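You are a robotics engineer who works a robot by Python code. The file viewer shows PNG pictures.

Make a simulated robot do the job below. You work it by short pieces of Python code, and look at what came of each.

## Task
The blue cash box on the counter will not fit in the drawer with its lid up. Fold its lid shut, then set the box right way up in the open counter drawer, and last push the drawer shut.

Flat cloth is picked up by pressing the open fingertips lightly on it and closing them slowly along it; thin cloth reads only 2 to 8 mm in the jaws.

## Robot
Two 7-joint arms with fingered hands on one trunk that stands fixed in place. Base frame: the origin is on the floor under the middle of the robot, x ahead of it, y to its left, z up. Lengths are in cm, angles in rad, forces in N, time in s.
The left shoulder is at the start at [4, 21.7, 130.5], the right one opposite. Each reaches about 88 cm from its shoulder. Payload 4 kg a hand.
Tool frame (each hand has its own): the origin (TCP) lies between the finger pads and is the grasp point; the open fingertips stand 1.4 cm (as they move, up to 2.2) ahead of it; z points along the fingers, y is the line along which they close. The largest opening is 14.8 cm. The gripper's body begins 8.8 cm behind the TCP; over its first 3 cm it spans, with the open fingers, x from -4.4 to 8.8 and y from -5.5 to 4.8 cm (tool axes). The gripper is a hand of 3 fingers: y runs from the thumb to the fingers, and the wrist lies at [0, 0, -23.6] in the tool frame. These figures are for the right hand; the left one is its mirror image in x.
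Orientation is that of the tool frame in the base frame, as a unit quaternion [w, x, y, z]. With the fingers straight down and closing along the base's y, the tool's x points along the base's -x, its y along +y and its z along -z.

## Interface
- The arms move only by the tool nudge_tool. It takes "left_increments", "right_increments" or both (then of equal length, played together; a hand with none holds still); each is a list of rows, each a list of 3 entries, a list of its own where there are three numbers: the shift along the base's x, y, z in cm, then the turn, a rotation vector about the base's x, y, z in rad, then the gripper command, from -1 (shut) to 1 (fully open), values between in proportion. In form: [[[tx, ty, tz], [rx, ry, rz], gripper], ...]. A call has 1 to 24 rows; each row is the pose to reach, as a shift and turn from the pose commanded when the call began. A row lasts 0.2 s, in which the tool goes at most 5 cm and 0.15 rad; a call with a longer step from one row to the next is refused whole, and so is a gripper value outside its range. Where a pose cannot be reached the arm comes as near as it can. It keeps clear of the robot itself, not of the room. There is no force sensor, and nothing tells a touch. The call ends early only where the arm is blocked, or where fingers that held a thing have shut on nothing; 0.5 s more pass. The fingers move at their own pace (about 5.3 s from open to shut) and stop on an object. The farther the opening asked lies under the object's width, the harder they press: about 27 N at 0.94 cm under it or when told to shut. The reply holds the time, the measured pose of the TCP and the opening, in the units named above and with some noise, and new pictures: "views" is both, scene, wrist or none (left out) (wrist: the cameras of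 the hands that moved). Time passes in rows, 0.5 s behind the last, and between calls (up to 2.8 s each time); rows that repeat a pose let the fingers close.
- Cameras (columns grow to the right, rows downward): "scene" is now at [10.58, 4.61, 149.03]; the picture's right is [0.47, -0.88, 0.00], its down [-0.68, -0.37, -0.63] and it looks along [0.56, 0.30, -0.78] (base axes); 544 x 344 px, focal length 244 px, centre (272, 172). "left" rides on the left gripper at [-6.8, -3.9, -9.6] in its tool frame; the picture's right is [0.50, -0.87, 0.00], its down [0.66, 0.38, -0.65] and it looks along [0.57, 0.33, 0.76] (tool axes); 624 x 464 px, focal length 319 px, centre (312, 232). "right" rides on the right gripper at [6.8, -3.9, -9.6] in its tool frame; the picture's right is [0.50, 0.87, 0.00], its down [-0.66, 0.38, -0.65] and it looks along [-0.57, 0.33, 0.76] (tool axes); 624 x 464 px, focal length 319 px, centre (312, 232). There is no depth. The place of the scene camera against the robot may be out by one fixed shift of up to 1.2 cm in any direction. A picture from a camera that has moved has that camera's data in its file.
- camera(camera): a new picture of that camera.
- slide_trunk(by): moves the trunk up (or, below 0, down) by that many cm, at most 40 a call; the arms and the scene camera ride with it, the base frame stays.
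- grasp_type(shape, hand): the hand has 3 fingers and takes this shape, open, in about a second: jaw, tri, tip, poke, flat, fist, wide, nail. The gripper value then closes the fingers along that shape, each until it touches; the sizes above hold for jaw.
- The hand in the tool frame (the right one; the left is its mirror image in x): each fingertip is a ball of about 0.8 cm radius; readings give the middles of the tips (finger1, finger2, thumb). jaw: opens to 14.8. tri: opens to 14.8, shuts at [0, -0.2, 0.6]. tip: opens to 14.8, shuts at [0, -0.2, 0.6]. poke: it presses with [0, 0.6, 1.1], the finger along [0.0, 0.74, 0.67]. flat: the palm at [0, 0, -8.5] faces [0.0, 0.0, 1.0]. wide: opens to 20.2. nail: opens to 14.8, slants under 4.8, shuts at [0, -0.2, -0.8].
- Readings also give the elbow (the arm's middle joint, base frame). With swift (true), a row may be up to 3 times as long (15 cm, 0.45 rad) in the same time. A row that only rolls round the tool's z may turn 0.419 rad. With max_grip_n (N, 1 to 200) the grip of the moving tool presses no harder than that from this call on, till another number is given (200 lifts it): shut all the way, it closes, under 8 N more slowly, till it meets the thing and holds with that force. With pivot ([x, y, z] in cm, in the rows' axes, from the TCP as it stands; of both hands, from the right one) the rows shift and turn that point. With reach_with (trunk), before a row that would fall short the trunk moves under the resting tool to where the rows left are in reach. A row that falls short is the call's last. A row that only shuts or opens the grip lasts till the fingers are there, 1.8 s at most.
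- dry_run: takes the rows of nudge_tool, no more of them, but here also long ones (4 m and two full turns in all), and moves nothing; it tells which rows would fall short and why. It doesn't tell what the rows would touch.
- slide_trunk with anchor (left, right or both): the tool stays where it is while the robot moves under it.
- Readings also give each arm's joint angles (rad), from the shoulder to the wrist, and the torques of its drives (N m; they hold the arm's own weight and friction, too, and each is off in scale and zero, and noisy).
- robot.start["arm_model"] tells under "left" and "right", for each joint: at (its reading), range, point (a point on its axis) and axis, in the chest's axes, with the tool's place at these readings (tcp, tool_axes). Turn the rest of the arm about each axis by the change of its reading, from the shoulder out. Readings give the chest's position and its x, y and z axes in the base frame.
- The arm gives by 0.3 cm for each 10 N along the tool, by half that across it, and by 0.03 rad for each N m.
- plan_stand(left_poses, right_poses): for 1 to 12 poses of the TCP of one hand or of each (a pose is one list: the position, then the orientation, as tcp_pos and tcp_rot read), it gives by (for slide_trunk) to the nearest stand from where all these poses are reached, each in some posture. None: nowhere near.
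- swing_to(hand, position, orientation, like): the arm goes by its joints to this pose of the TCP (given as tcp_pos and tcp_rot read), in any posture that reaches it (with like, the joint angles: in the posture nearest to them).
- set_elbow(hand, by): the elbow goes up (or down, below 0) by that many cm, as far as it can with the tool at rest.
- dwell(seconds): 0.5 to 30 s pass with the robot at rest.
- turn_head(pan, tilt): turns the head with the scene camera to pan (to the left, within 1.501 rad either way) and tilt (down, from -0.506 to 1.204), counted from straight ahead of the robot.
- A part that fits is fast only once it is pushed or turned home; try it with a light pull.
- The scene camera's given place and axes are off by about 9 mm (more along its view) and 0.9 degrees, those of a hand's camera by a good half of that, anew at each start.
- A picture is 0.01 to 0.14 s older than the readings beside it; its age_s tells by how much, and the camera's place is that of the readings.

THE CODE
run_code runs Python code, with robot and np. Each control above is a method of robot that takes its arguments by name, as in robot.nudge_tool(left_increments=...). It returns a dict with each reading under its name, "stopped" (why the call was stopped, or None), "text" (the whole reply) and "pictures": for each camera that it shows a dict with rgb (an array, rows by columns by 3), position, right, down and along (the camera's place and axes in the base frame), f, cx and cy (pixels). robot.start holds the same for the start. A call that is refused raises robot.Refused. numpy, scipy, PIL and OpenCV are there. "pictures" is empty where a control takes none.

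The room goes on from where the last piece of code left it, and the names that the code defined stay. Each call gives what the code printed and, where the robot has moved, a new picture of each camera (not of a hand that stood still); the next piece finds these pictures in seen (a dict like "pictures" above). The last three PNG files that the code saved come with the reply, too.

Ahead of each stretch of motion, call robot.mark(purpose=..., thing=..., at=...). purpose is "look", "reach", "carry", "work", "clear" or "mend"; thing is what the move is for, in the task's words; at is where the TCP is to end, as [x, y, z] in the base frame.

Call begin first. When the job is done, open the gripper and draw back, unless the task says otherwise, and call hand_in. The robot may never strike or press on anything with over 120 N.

Request:
begin()

```text
The code runs in /workdir/runs/start0.
clock: 0.0
left_tcp_pos: [27.52, 36.04, 127.84]
left_tcp_rot: [-0.001, 0.0, 1.0, 0.0]
left_gripper_width: 14.8
left_shape: jaw
left_fingertips: [[-7.08, 4.11, 0.58], [7.06, 4.15, 0.62], [-0.02, -8.23, 0.6]]
left_joint angles: [0.122, 2.142, 0.293, 2.239, -1.454, 1.838, -1.45]
left_joint torques: [5.03, 11.32, 3.69, -4.51, 0.12, 0.02, -0.05]
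left_elbow: [4.3, 51.8, 151.05]
right_tcp_pos: [31.28, 1.86, 127.14]
right_tcp_rot: [-0.002, 0.001, 1.0, 0.0]
right_gripper_width: 14.77
right_shape: jaw
right_fingertips: [[7.06, 4.03, 0.58], [-7.12, 4.12, 0.59], [0.04, -8.14, 0.6]]
right_joint angles: [1.93, 0.159, -1.243, 1.977, -1.855, 2.192, 2.728]
right_joint torques: [11.65, 0.53, 4.5, -2.4, 0.29, 0.28, 0.13]
right_elbow: [37.88, -24.54, 144.23]
trunk travel left (down, up): [-47.4, 3.1]
chest position: [0.36, 0.21, 130.39]
chest axes: [[1.0, -0.0002, -0.0032], [0.0002, 1.0, -0.0017], [0.0032, 0.0017, 1.0]]
head pan, tilt: [0.494, 0.885]
at 0 s; pictures: scene, right, left
```

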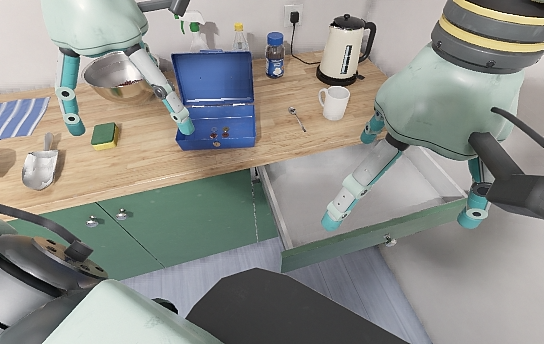

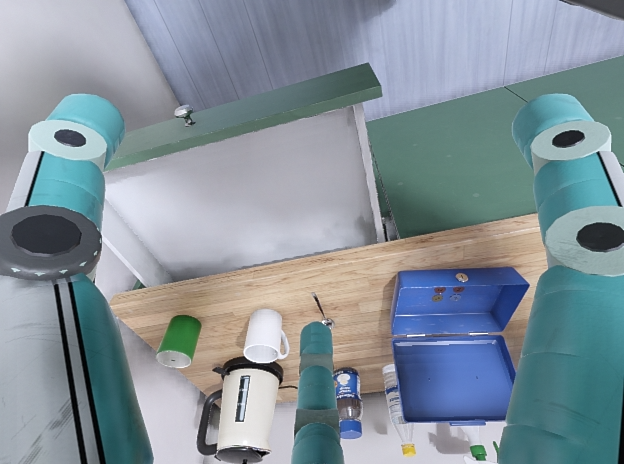

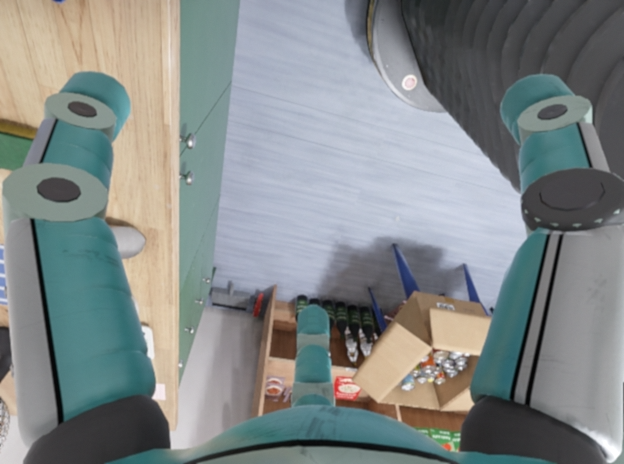

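```python
from PIL import Image
import json
print(robot.start.keys())
P=robot.start['pictures']
for k,v in P.items():
    print(k,{a:(b if a!='rgb' else b.shape) for a,b in v.items()})
print(robot.start['arm_model'])
def crop(p,box,s,name):
    im=Image.fromarray(p['rgb']).crop(box)
    im=im.resize((int(im.width*s),int(im.height*s)),Image.BICUBIC); im.save(name)
crop(P['scene'],(0,0,544,344),3,'a.png')
crop(P['right'],(0,0,624,464),2.5,'b.png')
crop(P['scene'],(150,20,290,170),8,'c.png')
```

```text
dict_keys(['stopped', 'text', 'clock', 'left_tcp_pos', 'left_tcp_rot', 'left_gripper_width', 'left_shape', 'left_fingertips', 'left_joint angles', 'left_joint torques', 'left_elbow', 'right_tcp_pos', 'right_tcp_rot', 'right_gripper_width', 'right_shape', 'right_fingertips', 'right_joint angles', 'right_joint torques', 'right_elbow', 'trunk travel left (down, up)', 'chest position', 'chest axes', 'head pan, tilt', 'pictures', 'arm_model'])
scene {'position': array([ 10.58,   4.61, 149.03]), 'right': array([ 0.4735, -0.8808,  0.    ]), 'down': array([-0.6837, -0.3675, -0.6304]), 'along': array([ 0.5553,  0.2985, -0.7763]), 'f': 244.4, 'cx': 272.0, 'cy': 172.0, 'age_s': 0.041, 'rgb': (344, 544, 3)}
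right {'position': array([ 24.61,  -2.02, 136.71]), 'right': array([-0.4985,  0.8669,  0.0018]), 'down': array([0.658 , 0.377 , 0.6518]), 'along': array([ 0.5644,  0.3262, -0.7584]), 'f': 319.4, 'cx': 312.0, 'cy': 232.0, 'age_s': 0.047, 'rgb': (464, 624, 3)}
left {'position': array([ 34.32,  32.04, 137.38]), 'right': array([-0.5   , -0.866 ,  0.0017]), 'down': array([-0.6545,  0.3791,  0.6541]), 'along': array([-0.5671,  0.3259, -0.7564]), 'f': 319.4, 'cx': 312.0, 'cy': 232.0, 'age_s': 0.018, 'rgb': (464, 624, 3)}
{'left': {'at': [0.12252, 2.14117, 0.29269, 2.23926, -1.45403, 1.83783, -1.45002], 'range': [[-1.15192, 2.96706], [-0.40143, 2.56563], [-2.56563, 2.56563], [0.03491, 2.51327], [-2.86234, 2.86234], [-2.86234, 2.86234], [-3.00197, 3.00197]], 'point': [[3.59, 14.42, 0.12], [3.59, 21.43, 0.13], [2.85, 30.65, 6.02], [3.88, 51.67, 20.83], [12.22, 47.64, 22.33], [26.64, 35.48, 21.39], [26.67, 35.49, 15.89]], 'axis': [[0.0, -1.0, -0.0017], [0.9921, -0.0002, 0.1254], [0.0677, -0.8408, -0.5371], [0.3873, 0.5183, -0.7625], [-0.7635, 0.6439, 0.0498], [0.1016, 0.8584, 0.5028], [-0.0053, -0.0025, 1.0]], 'slides': [False, False, False, False, False, False, False], 'tcp': [26.77, 35.53, -2.18], 'tool_axes': [[-1.0, 0.0, -0.0053], [0.0, 1.0, 0.0025], [0.0053, 0.0025, -1.0]]}, 'right': {'at': [1.93121, 0.15813, -1.2425, 1.97781, -1.85511, 2.19144, 2.72708], 'range': [[-1.15192, 2.96706], [-0.40143, 2.56563], [-2.56563, 2.56563], [0.03491, 2.51327], [-2.86234, 2.86234], [-2.86234, 2.86234], [-3.00197, 3.00197]], 'point': [[3.59, -14.86, 0.07], [3.59, -21.88, 0.06], [13.7, -23.61, 3.9], [37.37, -24.84, 13.94], [36.9, -15.99, 17.01], [30.43, 1.4, 20.56], [30.45, 1.42, 15.06]], 'axis': [[0.0, -1.0, -0.0017], [0.3556, 0.0016, -0.9346], [0.923, -0.1581, 0.3509], [-0.3841, -0.32, 0.8661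], [-0.3427, 0.9204, 0.1881], [-0.7907, 0.3514, -0.5013], [0.0029, 0.0034, -1.0]], 'slides': [False, False, False, False, False, False, False], 'tcp': [30.5, 1.48, -3.01], 'tool_axes': [[-1.0, 0.0013, -0.0029], [0.0013, 1.0, 0.0034], [0.0029, 0.0034, -1.0]]}}
at 0 s; pictures: a.png, b.png, c.png
```

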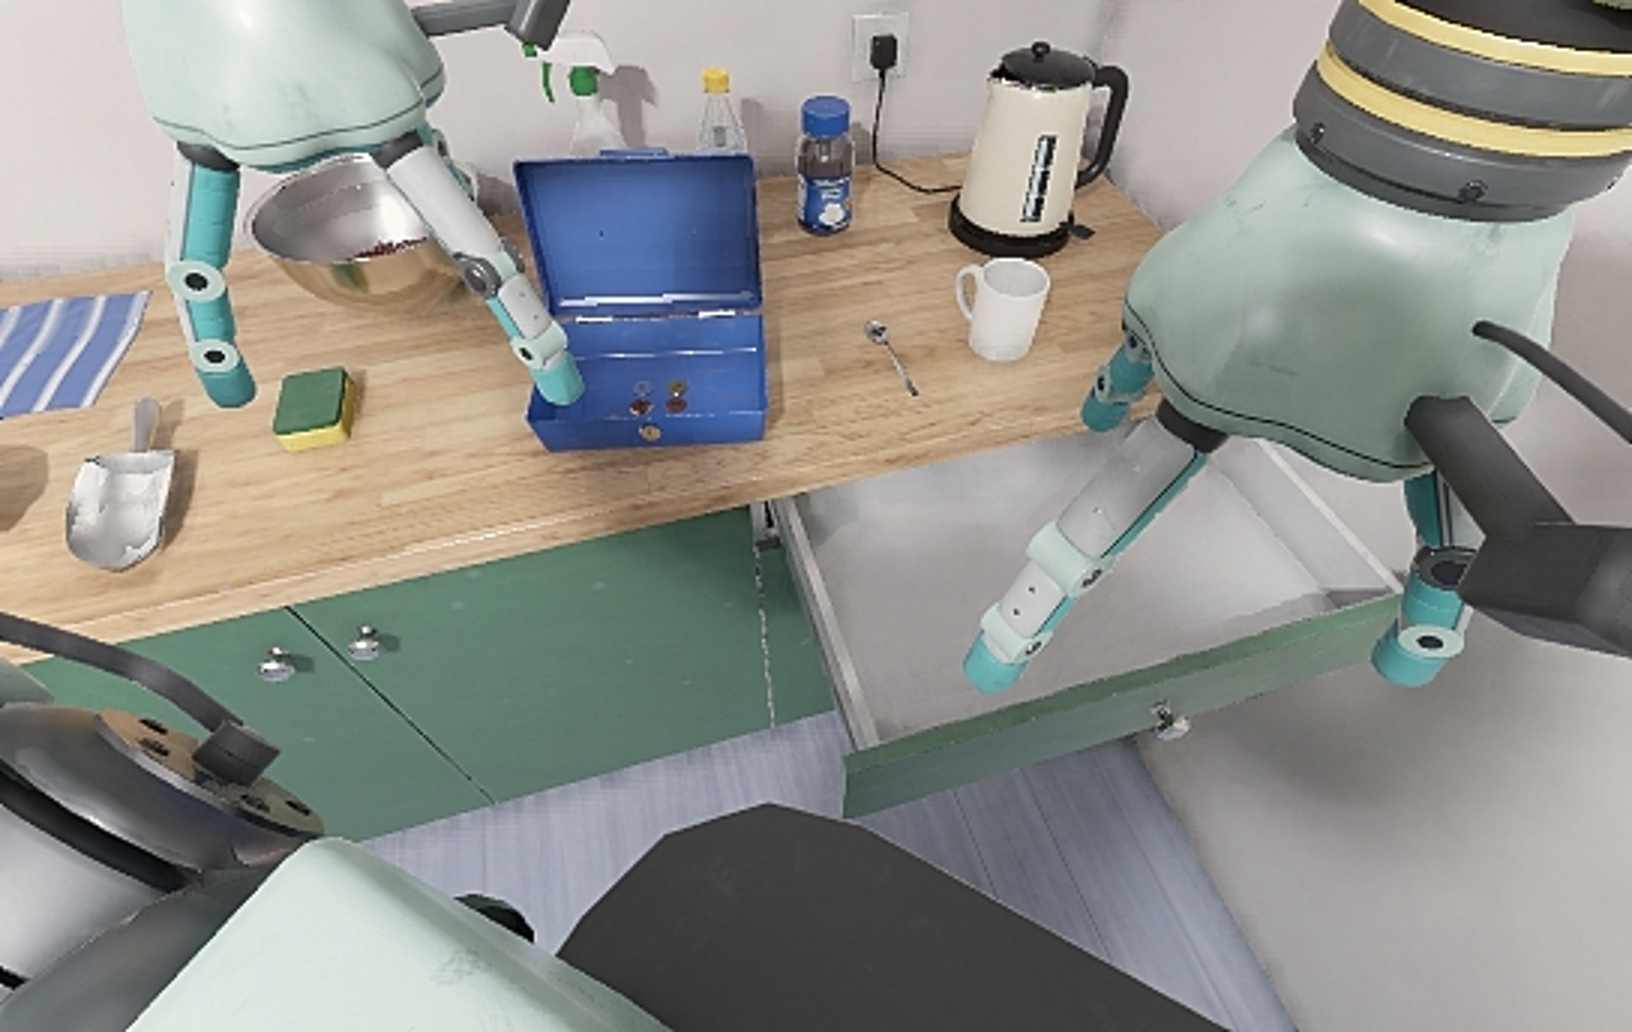

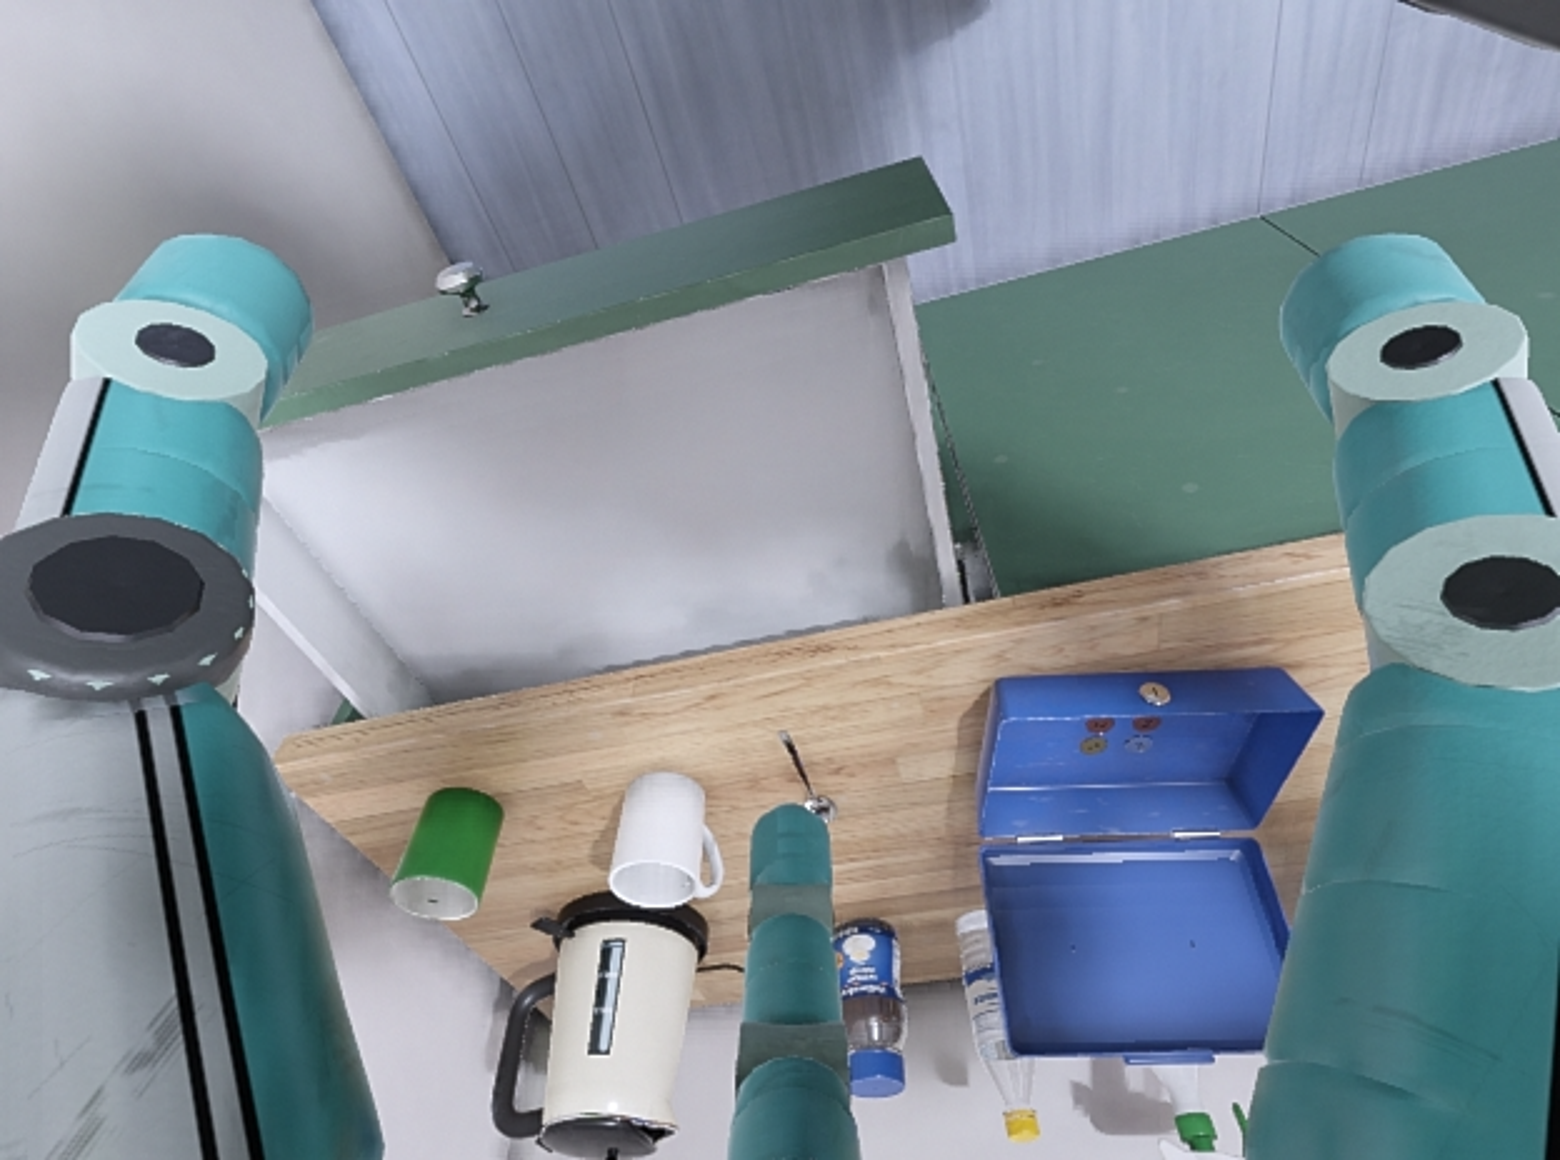

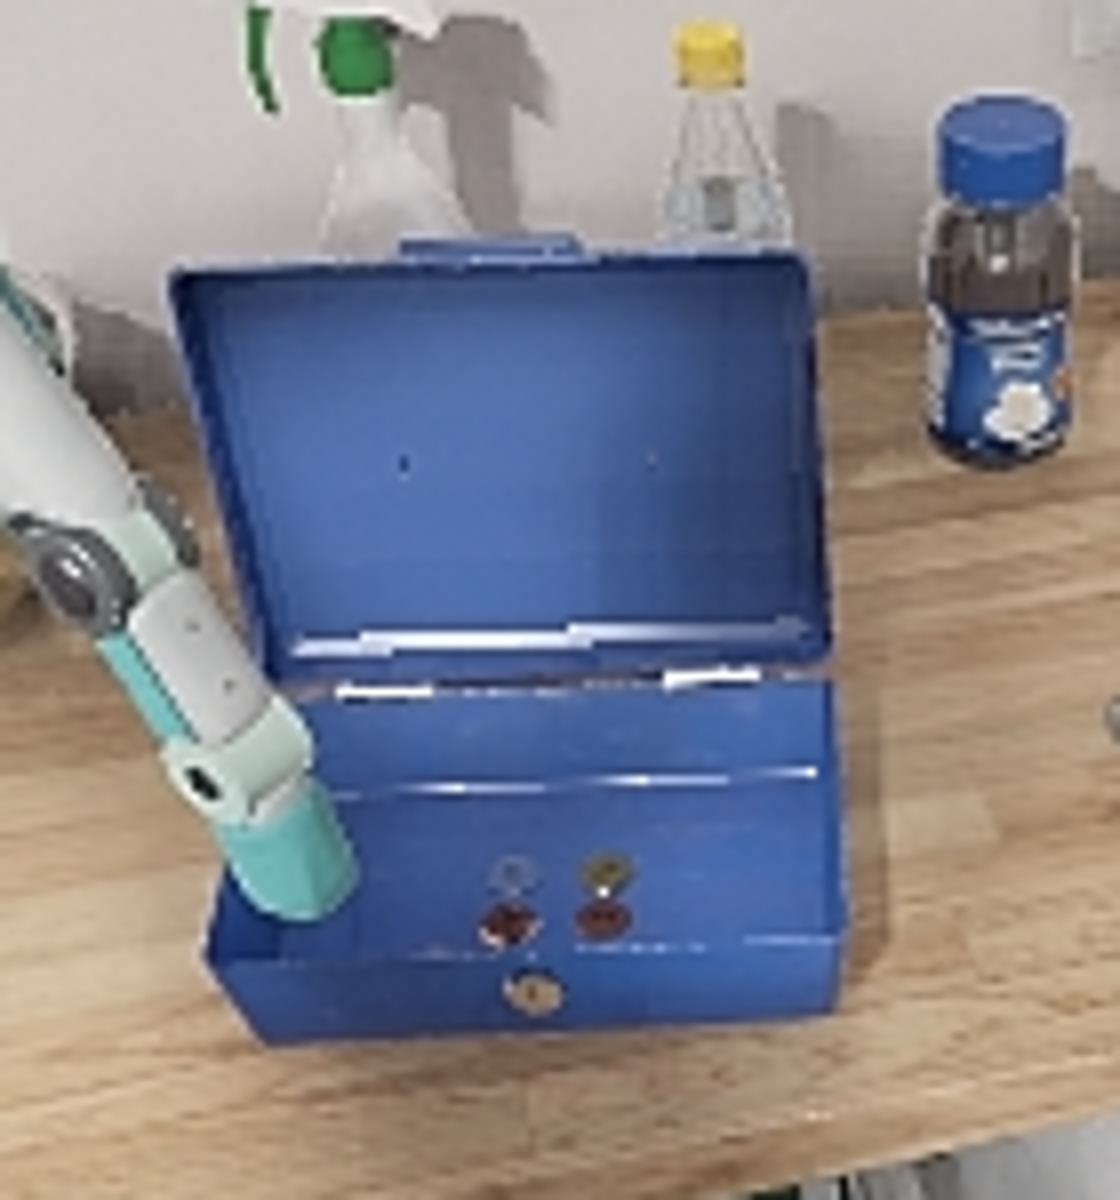

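```python
def avg(cam,n=6):
    ps=[robot.camera(camera=cam)['pictures'][cam] for i in range(n)]
    p=dict(ps[-1]); p['rgb']=np.mean([q['rgb'].astype(float) for q in ps],0).round().astype(np.uint8)
    for k in ['position','right','down','along']: p[k]=np.mean([q[k] for q in ps],0)
    return p
S0=avg('scene');R0=avg('right');L0=avg('left')
print(S0['position'],R0['position'],L0['position'])
crop(R0,(380,255,540,445),7,'a.png')
crop(S0,(160,40,270,160),10,'b.png')
crop(L0,(0,0,312,464),3,'c.png')
```

```text
[ 10.58   4.61 149.03] [ 24.61  -2.02 136.71] [ 34.32  32.04 137.38]
at 0 s; pictures: a.png, b.png, c.png
```

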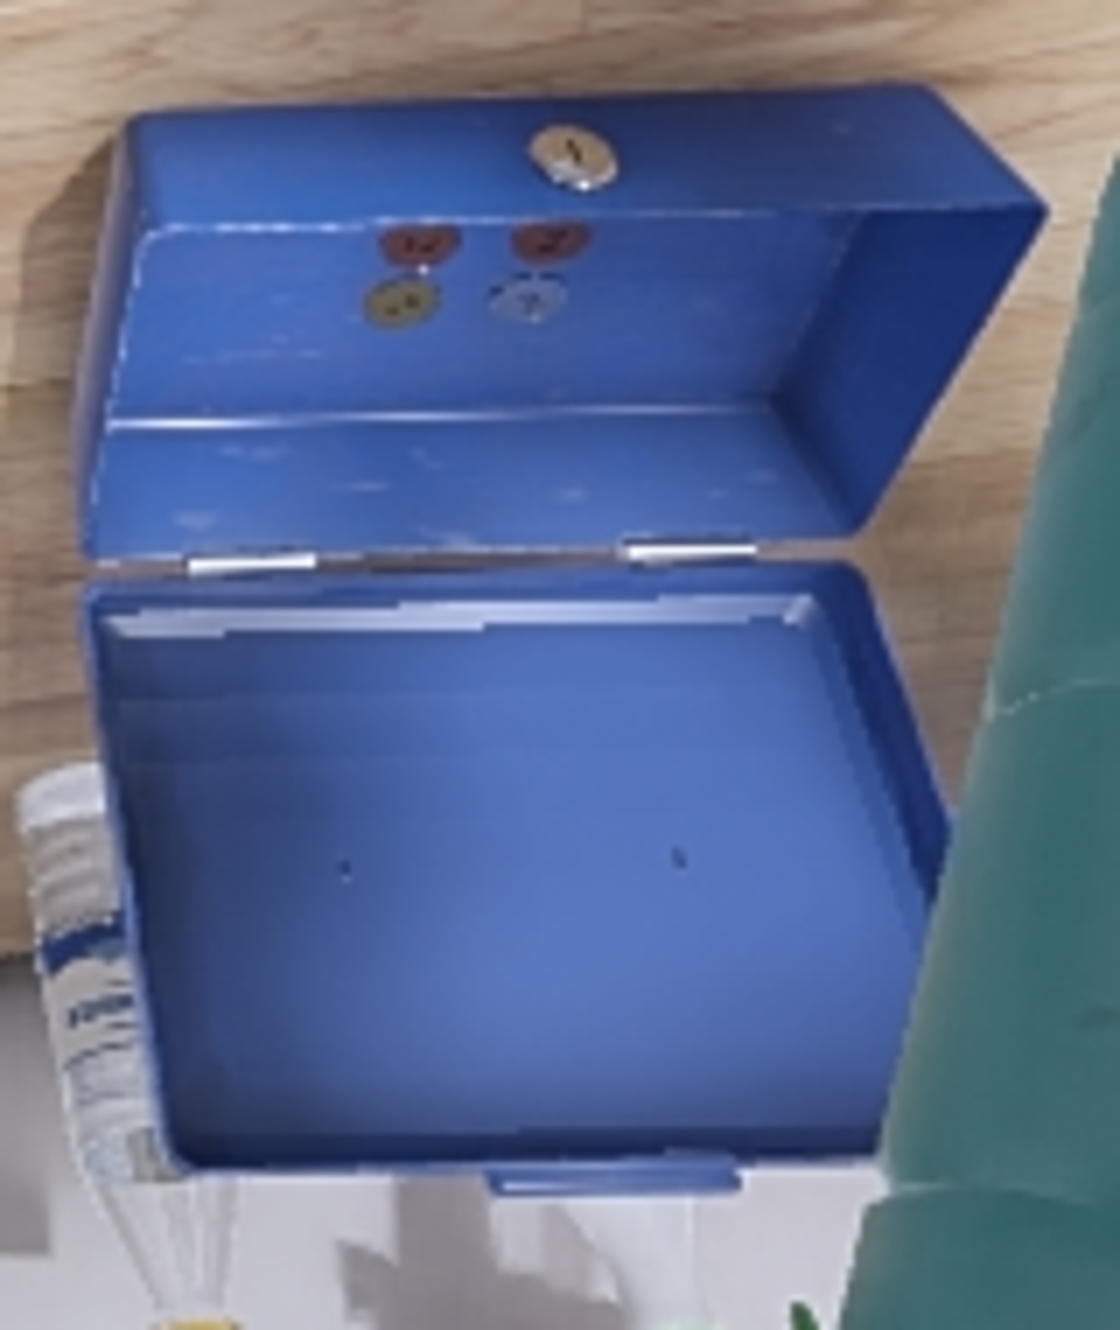

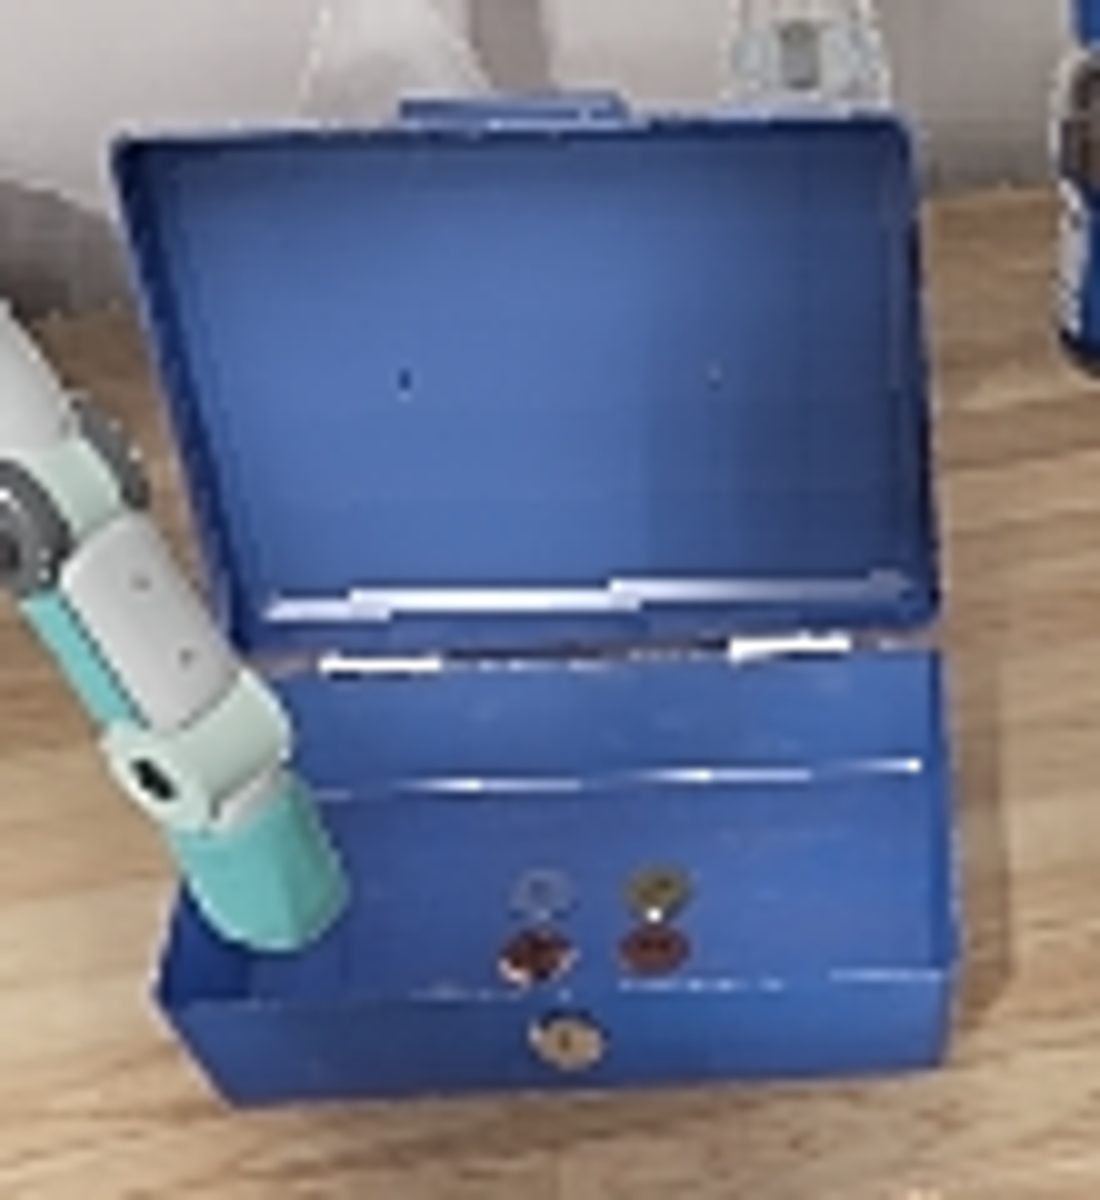

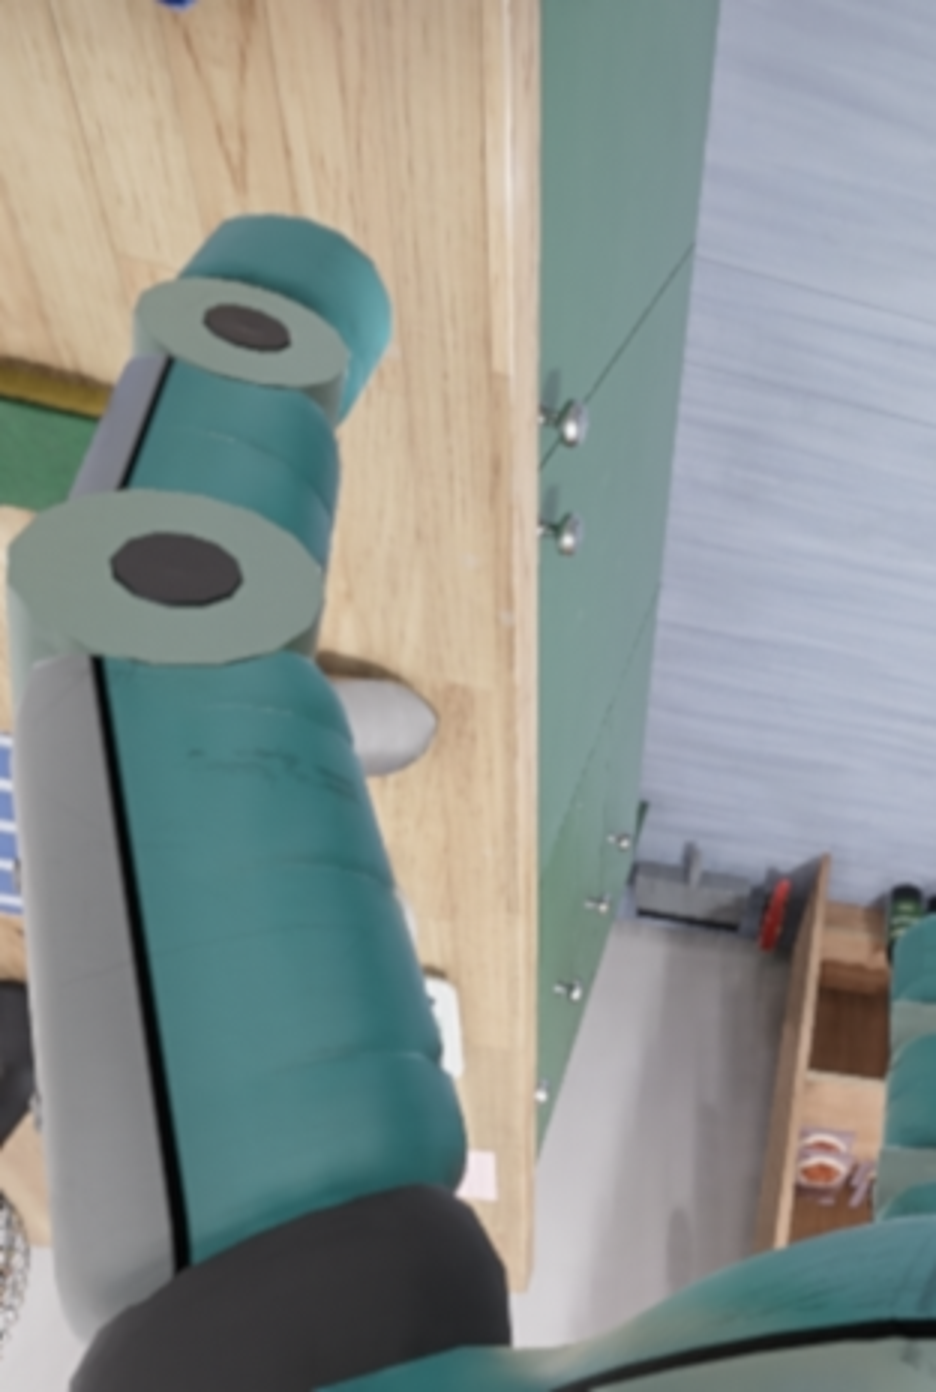

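```python
np.set_printoptions(precision=2,suppress=True)
def ray(p,u,v):
    d=p['along']+p['right']*(u-p['cx'])/p['f']+p['down']*(v-p['cy'])/p['f']
    return np.array(p['position']),d/np.linalg.norm(d)
def tri(*obs):
    A=np.zeros((3,3));b=np.zeros(3);rs=[ray(*o) for o in obs]
    for o,d in rs:
        M=np.eye(3)-np.outer(d,d);A+=M;b+=M@o
    x=np.linalg.solve(A,b)
    return x,[round(float(np.linalg.norm(np.cross(x-o,d))),2) for o,d in rs]
def onz(p,u,v,z):
    o,d=ray(p,u,v);return o+d*(z-o[2])/d[2]
def proj(p,X):
    q=np.array(X)-p['position'];z=q@p['along']
    return np.array([p['cx']+p['f']*(q@p['right'])/z,p['cy']+p['f']*(q@p['down'])/z])
r=lambda x,y:(380+x/7,255+y/7)
s=lambda x,y:(160+x/10,40+y/10)
r2=lambda x,y:(x/2.5,y/2.5)
s2=lambda x,y:(x/3,y/3)
M={'lock':(s(567,1040),r(573,153)),
'botL':(s(232,1108),r(935,86)),
'botR':(s(945,1066),r(128,117)),
'topL':(s(155,1000),r(1050,208)),
'topR':(s(957,972),r(145,230)),
'backR':(s(940,648),r(85,557)),
'hingeL':(s(380,664),r(690,550)),
'hingeR':(s(790,646),r(252,563)),
'lidR':(s(910,118),r(175,1177)),
'tabL':(s(402,100),r(740,1192)),
'tabR':(s(620,93),r(493,1195)),
'dotL':(s(405,380),r(679,857)),
'dotR':(s(714,374),r(345,871)),
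'coinG':(s(658,888),r(402,302)),
'coinS':(s(541,890),r(529,300)),
'yellowcap':(s2(716,80),r2(1021,1125)),
'bluecap':(s2(826,112),r2(877,1076)),
'spoonend':(s2(914,393),r2(783,733)),
'knob':(s2(1172,727),r2(459,277)),
'frontTL_out':(s2(846,770),r2(953,213)),
'frontTL_in':(s2(845,755),r2(955,241)),
'frontBL':(s2(843,818),r2(921,157)),
'mugtop':(s2(1015,277),r2(652,882)),
}
for k,(a,b) in M.items():
    print(k,*tri((S0,*a),(R0,*b)))
print('knob1',tri((S0,*s2(364,647)),(L0,572/3,425/3)))
print('knob2',tri((S0,*s2(275,668)),(L0,569/3,534/3)))
print('scoop',tri((S0,*s2(115,570)),(L0,438/3,720/3)))
```

```text
lock [49.55 44.49 97.17] [0.15, 0.15]
botL [44.09 53.67 94.81] [0.23, 0.23]
botR [55.61 34.92 95.34] [0.22, 0.22]
topL [43.88 55.   98.81] [0.14, 0.14]
topR [55.33 34.05 99.85] [0.19, 0.19]
backR [ 67.87  42.18 100.25] [0.01, 0.01]
hingeL [59.57 59.18 99.17] [0.06, 0.06]
hingeR [ 65.44  46.47 100.42] [0.0, 0.0]
lidR [ 71.69  44.5  115.48] [0.06, 0.06]
tabL [ 65.36  58.28 115.48] [0.15, 0.15]
tabR [ 68.85  52.91 115.44] [0.16, 0.16]
dotL [ 64.41  59.92 106.62] [0.11, 0.11]
dotR [ 68.64  50.59 107.34] [0.0, 0.0]
coinG [58.21 47.6  95.16] [0.07, 0.07]
coinS [56.48 51.16 94.91] [0.05, 0.05]
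yellowcap [ 87.99  59.79 114.05] [0.33, 0.33]
bluecap [ 94.35  48.53 110.22] [0.5, 0.5]
spoonend [68.97 23.89 95.77] [0.1, 0.1]
knob [ 52.33 -11.48  81.75] [0.58, 0.58]
frontTL_out [31.29 13.06 88.95] [0.39, 0.39]
frontTL_in [32.14 13.65 89.97] [0.55, 0.55]
frontBL [31.35 12.99 76.16] [0.41, 0.41]
mugtop [ 80.2   18.43 105.01] [0.16, 0.16]
knob1 (array([22.02, 67.03, 77.37]), [0.11, 0.11])
knob2 (array([15.77, 73.5 , 77.11]), [0.22, 0.22])
scoop (array([14.33, 80.44, 92.39]), [0.52, 0.52])
at 0 s; pictures: none, as the robot has not moved
```

```python
from scipy.spatial.transform import Rotation as Rot
from PIL import ImageDraw
def Rq(q): return Rot.from_quat([q[1],q[2],q[3],q[0]]).as_matrix()
def qR(R):
    q=Rot.from_matrix(R).as_quat(); return [float(q[3]),float(q[0]),float(q[1]),float(q[2])]
st=robot.start
def tips(st,h):
    return [np.array(st[h+'_tcp_pos'])+Rq(st[h+'_tcp_rot'])@np.array(t) for t in st[h+'_fingertips']]
def overlay(p,name,box=None,s=3,pts=[],lines=[],balls=[]):
    H,W=p['rgb'].shape[:2]
    box=box or (0,0,W,H)
    im=Image.fromarray(p['rgb']).crop(box); im=im.resize((int(im.width*s),int(im.height*s)),Image.BICUBIC)
    d=ImageDraw.Draw(im)
    f=lambda X:tuple((proj(p,X)-np.array(box[:2]))*s)
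    zz=lambda X:(np.array(X)-p['position'])@p['along']
    for X in pts:
        if zz(X)<1: continue
        u,v=f(X); d.ellipse([u-3,v-3,u+3,v+3],fill='red')
    for X,rad in balls:
        if zz(X)<1: continue
        u,v=f(X); q=rad*p['f']/zz(X)*s; d.ellipse([u-q,v-q,u+q,v+q],outline='red')
    for A,B in lines:
        if zz(A)<1 or zz(B)<1: continue
        d.line([f(A),f(B)],fill='yellow',width=1)
    im.save(name)
overlay(S0,'a.png',balls=[(t,.8) for t in tips(st,'left')+tips(st,'right')])
overlay(R0,'b.png',s=2,balls=[(t,.8) for t in tips(st,'right')])
overlay(L0,'c.png',s=2,balls=[(t,.8) for t in tips(st,'left')])
```

```text
at 0 s; pictures: a.png, b.png, c.png
```

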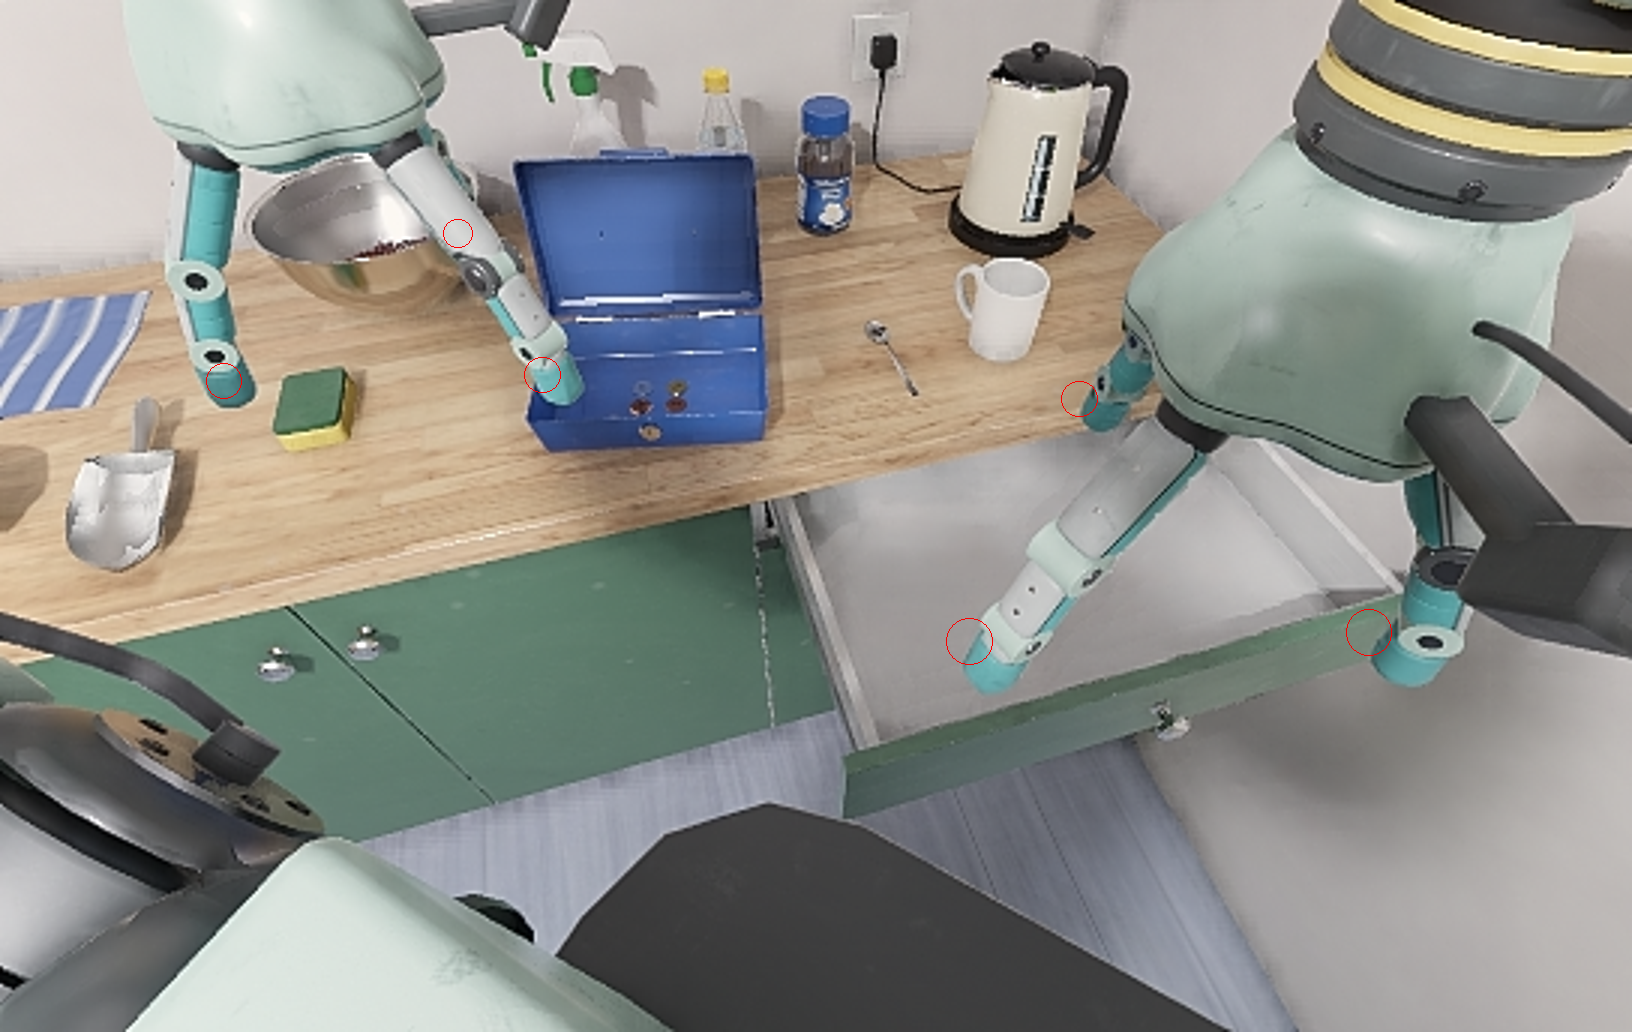

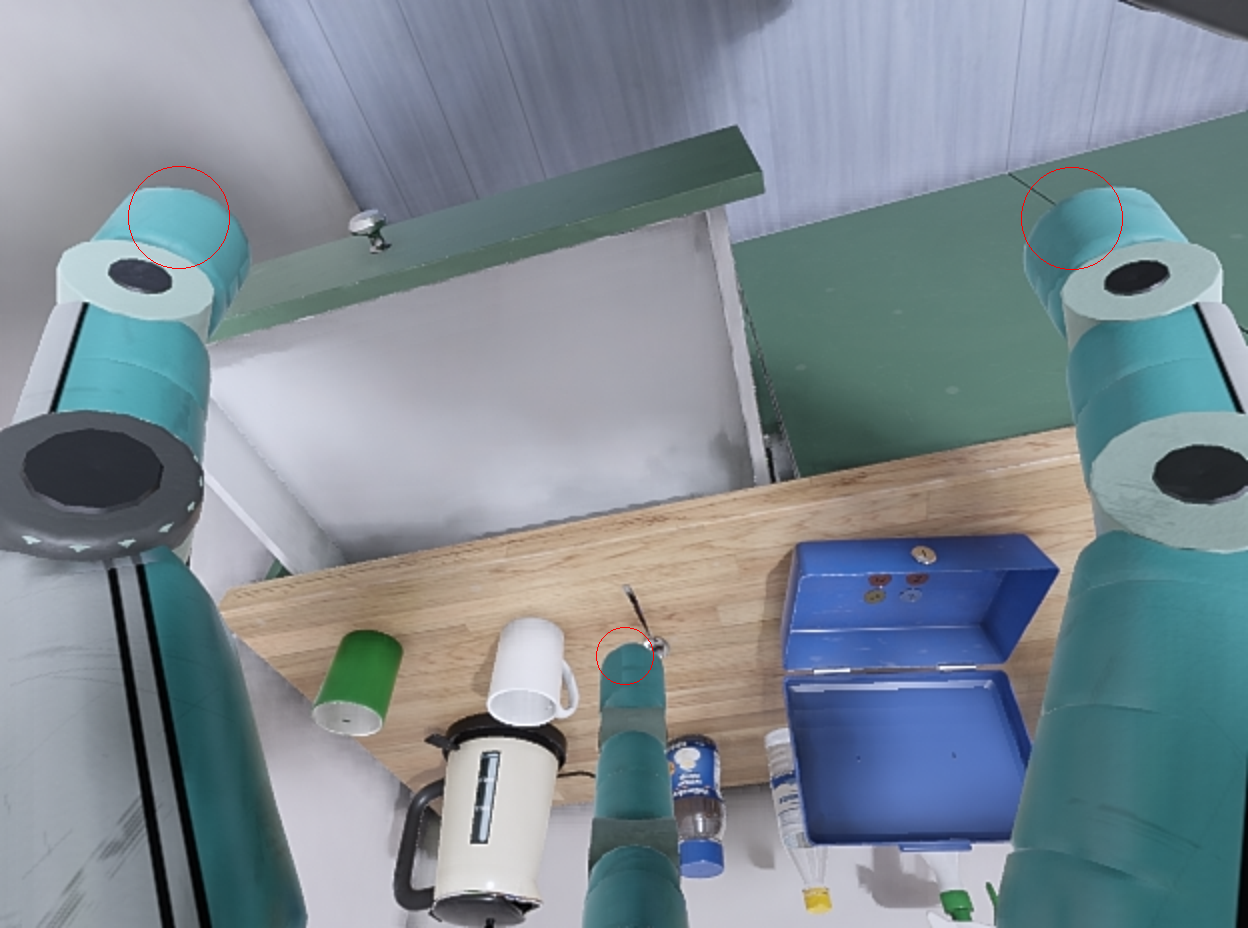

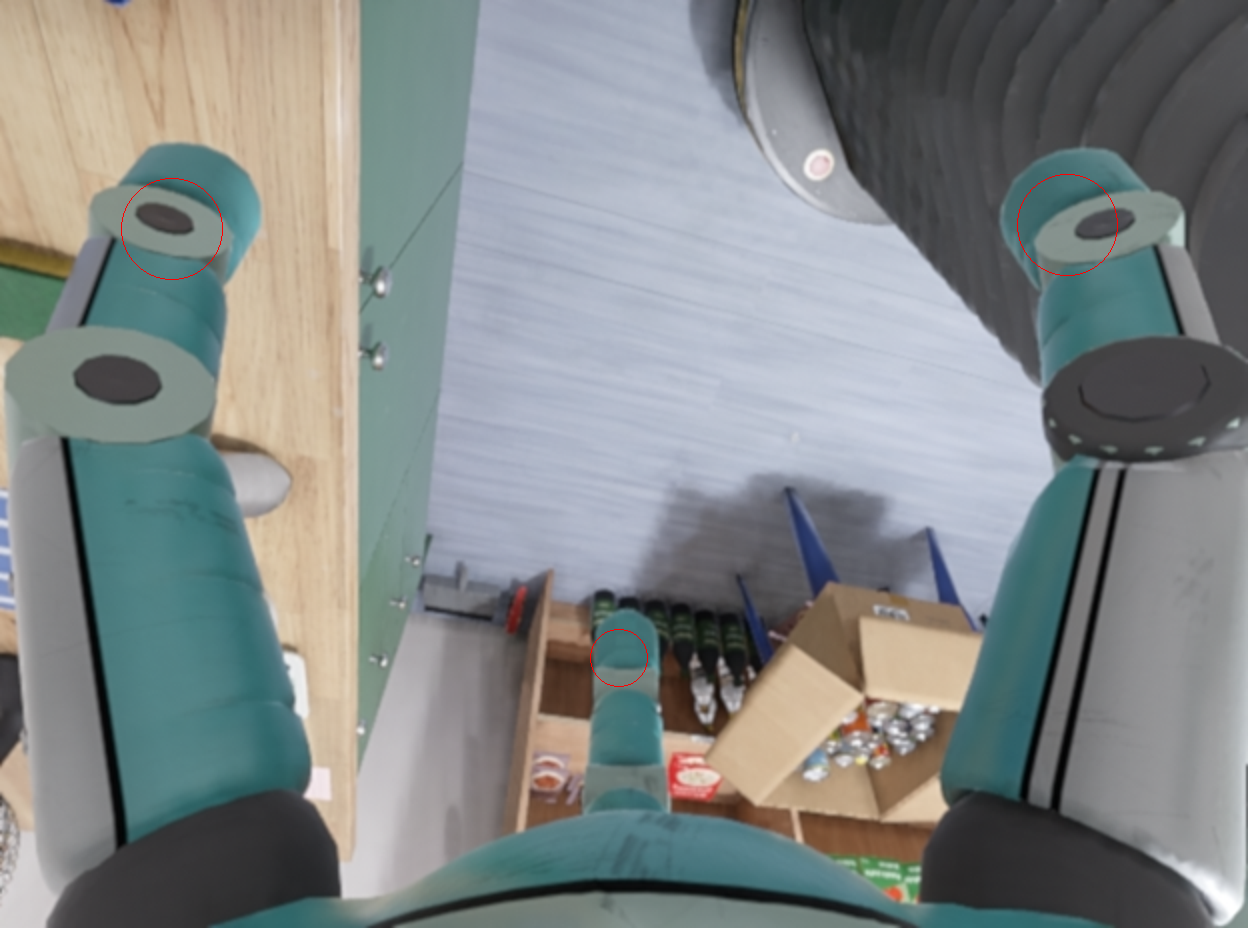

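```python
import cv2
from scipy.optimize import least_squares
def segs(p,minlen=25):
    out=[]
    up=cv2.resize(p['rgb'],None,fx=2,fy=2,interpolation=cv2.INTER_CUBIC)
    g=cv2.cvtColor(up,cv2.COLOR_RGB2GRAY)
    l=cv2.createLineSegmentDetector(cv2.LSD_REFINE_STD,0.6).detect(g)[0].reshape(-1,4)
    l=(l+0.5)/2
    return [x for x in l if np.hypot(x[2]-x[0],x[3]-x[1])>minlen]
def axes(th): return np.array([[np.cos(th),np.sin(th),0],[-np.sin(th),np.cos(th),0],[0,0,1]])
def classify(p,th,tol=2.2,name=None,minlen=25):
    res=[]
    im=Image.fromarray(p['rgb']); im=im.resize((im.width*2,im.height*2)); d=ImageDraw.Draw(im)
    for x in segs(p,minlen):
        a=ray(p,x[0],x[1])[1];b=ray(p,x[2],x[3])[1];n=np.cross(a,b);n/=np.linalg.norm(n)
        e=np.degrees(np.arcsin(axes(th)@n));k=np.argmin(abs(e))
        if abs(e[k])<tol:
            d.line(list(x*2),fill=['red','yellow','blue'][k],width=2); d.text((x[0]+x[2],x[1]+x[3]),str(len(res)),fill='black')
            res.append((x,k,e))
    if name: im.save(name)
    return res
# edge direction
a=onz(R0,*r2(290,733),92);b=onz(R0,*r2(1335,534),92);print(a,b,np.degrees(np.arctan2(*(b-a)[1::-1])))
a=onz(L0,180,0,92);b=onz(L0,178,400,92);print(a,b,np.degrees(np.arctan2(*(b-a)[1::-1])))
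a=onz(S0,*s2(1090,432),92);b=onz(S0,*s2(20,665),92);print(a,b,np.degrees(np.arctan2(*(b-a)[1::-1])))
th=np.radians(44)
LS=classify(S0,th,name='a.png');LR=classify(R0,th,name='b.png');LL=classify(L0,th,name='c.png')
for L in (LS,LR,LL):
    for i,(x,k,e) in enumerate(L): print(i,k,round(float(np.hypot(x[2]-x[0],x[3]-x[1]))),e)
    print()
```

```text
[ 94.81 -11.43  92.  ] [34.74 49.01 92.  ] 134.8253383345586
[38.55 47.08 92.  ] [-42.76 129.67  92.  ] 134.55510023532463
[76.24  5.54 92.  ] [ 4.42 79.02 92.  ] 134.3423602055544
0 2 26 [-35.71 -54.26   1.36]
1 2 29 [ 50.6  -39.4    0.43]
2 0 55 [ -1.82 -29.93  60.  ]
3 1 216 [-49.95  -0.39 -40.04]
4 0 49 [  0.81  28.65 -61.34]
5 1 37 [-71.91  -1.33 -18.04]
6 2 34 [-50.78  39.16   1.78]
7 1 31 [-50.    -0.87 -39.99]
8 2 42 [11.09 78.9   0.41]
9 2 46 [ 48.54 -41.46  -0.25]
10 1 26 [-15.05   1.16 -74.9 ]
11 2 27 [-37.03 -52.89  -2.13]
12 2 84 [ 37.99 -52.01   0.09]
13 0 64 [  0.1  -42.24  47.76]
14 0 36 [ 0.04 37.7  52.3 ]
15 2 31 [ 46.54 -43.42  -1.59]
16 2 29 [ 50.8  -39.18  -1.1 ]
17 0 32 [ 2.14 39.59 50.33]
18 0 71 [  0.53 -78.76  11.23]
19 0 34 [ 2.15 37.51 52.41]
20 2 31 [11.93 77.96  1.6 ]
21 1 98 [-70.26  -0.79 -19.72]
22 2 36 [-45.42  44.57   0.89]
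23 0 44 [ -0.62  79.72 -10.26]
24 0 52 [-0.74 80.47 -9.5 ]
25 1 41 [-74.71  -0.68 -15.27]
26 1 144 [66.93  0.6  23.06]
27 1 44 [-70.9   -1.65 -19.03]
28 0 68 [ -0.    42.76 -47.24]
29 1 36 [-48.36  -0.1  -41.64]
30 1 27 [47.71  0.97 42.27]
31 1 35 [47.94  0.57 42.05]
32 1 29 [74.63  0.26 15.36]
33 1 53 [47.84 -0.14 42.16]
34 1 30 [48.05  0.03 41.95]
35 1 42 [32.27  0.12 57.73]
36 1 29 [-48.34   2.09 -41.58]
37 1 29 [-34.83  -0.19 -55.17]
38 1 30 [-48.6    0.62 -41.4 ]
39 2 33 [-10.97 -78.98  -1.01]
40 1 39 [49.66  0.18 40.34]
41 1 30 [34.72  0.67 55.27]
42 1 27 [-44.37  -0.64 -45.63]
43 1 25 [49.46 -0.08 40.54]
44 1 48 [71.34  0.07 18.66]
45 1 27 [-49.44   0.43 -40.55]
46 1 36 [-33.36  -0.48 -56.64]
47 1 58 [-47.08  -1.15 -42.89]
48 1 28 [41.08  0.86 48.91]
49 1 26 [37.85  0.76 52.14]
50 0 33 [ -0.48  64.52 -25.48]

0 2 46 [-24.96 -65.04   0.1 ]
1 0 27 [  0.96 -72.73  17.24]
2 0 57 [-1.36 86.44  3.29]
3 0 62 [  0.32 -42.77  47.22]
4 1 152 [-46.02  -0.56 -43.97]
5 2 27 [ 21.43 -68.57  -0.04]
6 0 57 [ 0.11 87.61  2.38]
7 1 79 [75.44  0.94 14.53]
8 2 39 [25.18 64.82 -0.31]
9 1 45 [-45.96  -0.96 -44.02]
10 0 62 [  1.21 -87.82  -1.81]
11 1 36 [-69.99  -0.73 -20.  ]
12 2 36 [-27.64 -62.33  -1.24]
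13 1 49 [-45.95  -0.51 -44.04]
14 2 38 [ -9.99 -80.01   0.24]
15 2 31 [ -1.27 -88.54   0.7 ]
16 1 124 [66.78  0.9  23.2 ]
17 0 27 [-1.4  86.38  3.33]
18 1 58 [46.41  0.39 43.58]
19 1 109 [-69.93  -1.02 -20.04]
20 2 42 [-34.73 -55.23   1.5 ]
21 1 45 [46.4  -0.36 43.6 ]
22 1 114 [-46.    -0.66 -43.99]
23 1 140 [66.76  0.95 23.22]
24 2 27 [ 49.01 -40.99  -0.09]
25 0 50 [  1.2  -87.78  -1.86]
26 1 35 [-70.15  -1.38 -19.8 ]
27 1 29 [-29.99  -0.01 -60.01]
28 2 27 [-49.11  40.89  -0.22]
29 1 69 [-71.68  -1.25 -18.27]
30 1 35 [-43.99   0.82 -46.  ]
31 1 57 [-44.05  -0.9  -45.94]
32 1 36 [38.73  0.8  51.26]
33 1 28 [-44.21   0.3  -45.79]
34 0 39 [ -1.15  64.24 -25.73]
35 0 61 [ -0.55  43.3  -46.69]
36 1 58 [27.62  0.52 62.38]
37 1 47 [43.62  1.24 46.35]
38 0 75 [ -0.84  64.3  -25.69]
39 1 25 [-28.74  -0.42 -61.25]
40 1 30 [-40.04   0.12 -49.96]
41 1 32 [43.51  1.   46.47]
42 1 35 [40.66 -0.31 49.34]
43 1 40 [29.65  0.05 60.35]
44 1 30 [-26.44  -0.45 -63.56]
45 0 41 [  1.   -64.58 -25.4 ]
46 0 78 [-1.06 64.81 25.17]
47 1 27 [-65.66   1.88 -24.25]
48 1 34 [43.09  0.54 46.91]
49 1 67 [-40.22   0.03 -49.78]
50 0 102 [ -0.94  67.69 -22.29]
51 0 34 [  1.39 -67.91  22.05]
52 0 55 [ -1.15  73.21 -16.75]
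53 0 55 [  1.15 -79.36  10.57]
54 0 46 [ -1.05  79.13 -10.82]
55 0 46 [  1.02 -73.5   16.47]

0 1 26 [67.22  1.21 22.74]
1 0 27 [  1.3  -27.38 -62.59]
2 2 39 [-71.06 -18.9    1.08]
3 2 83 [-24.67 -65.33  -0.16]
4 0 40 [ 0.46 23.21 66.78]
5 2 37 [-24.64 -65.36  -0.16]
6 1 57 [-40.17  -0.46  49.83]
7 0 27 [ -0.18 -27.89 -62.11]
8 2 55 [-82.08  -7.91   0.18]
9 0 81 [  0.91 -15.7  -74.27]
10 1 35 [-73.7   -0.02 -16.3 ]
11 1 46 [-73.38  -0.42 -16.61]
12 0 33 [ 0.26 35.02 54.98]
13 1 183 [-73.27  -0.65 -16.72]
14 0 60 [  0.34 -16.83 -73.17]
15 2 100 [82.89  7.1  -0.36]
16 2 31 [76.01 13.91  1.5 ]
17 0 83 [ 0.48 17.14 72.85]
18 1 38 [ 50.56   1.05 -39.42]
19 0 39 [ 1.95 55.93 34.  ]
20 0 35 [  0.29 -63.72 -26.28]
21 1 36 [ 30.97   0.87 -59.02]
22 1 29 [-65.99  -0.6  -24.  ]
23 2 26 [-53.56 -36.44   0.18]
24 1 92 [-73.27  -0.78 -16.71]
25 0 34 [ 0.14 55.26 34.74]
26 0 31 [ -0.04 -54.86 -35.14]
27 2 83 [83.67 -6.31 -0.41]
28 0 61 [  0.77 -40.05 -49.94]
29 2 55 [-54.38 -35.61   0.72]
30 1 45 [81.34  0.61  8.64]
31 1 100 [70.86  0.64 19.13]
32 1 59 [81.31  0.76  8.66]
33 2 32 [83.86  6.14 -0.03]
34 1 58 [61.95  2.07 27.96]
35 1 90 [81.28  0.72  8.69]
36 1 50 [81.3   0.69  8.67]
37 1 123 [-72.02  -0.57 -17.97]
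38 1 75 [72.02  0.39 17.97]
39 1 27 [-71.09   1.42 -18.86]
40 1 51 [71.72  0.51 18.27]
41 1 26 [-64.66  -0.83 -25.33]
42 1 32 [55.07  0.4  34.93]
43 1 28 [74.23  0.22 15.77]
44 2 62 [-64.04  25.96   0.46]
45 2 37 [ 64.14 -25.85  -0.75]
46 1 37 [-72.4   -0.5  -17.59]
at 0 s; pictures: a.png, b.png, c.png
```

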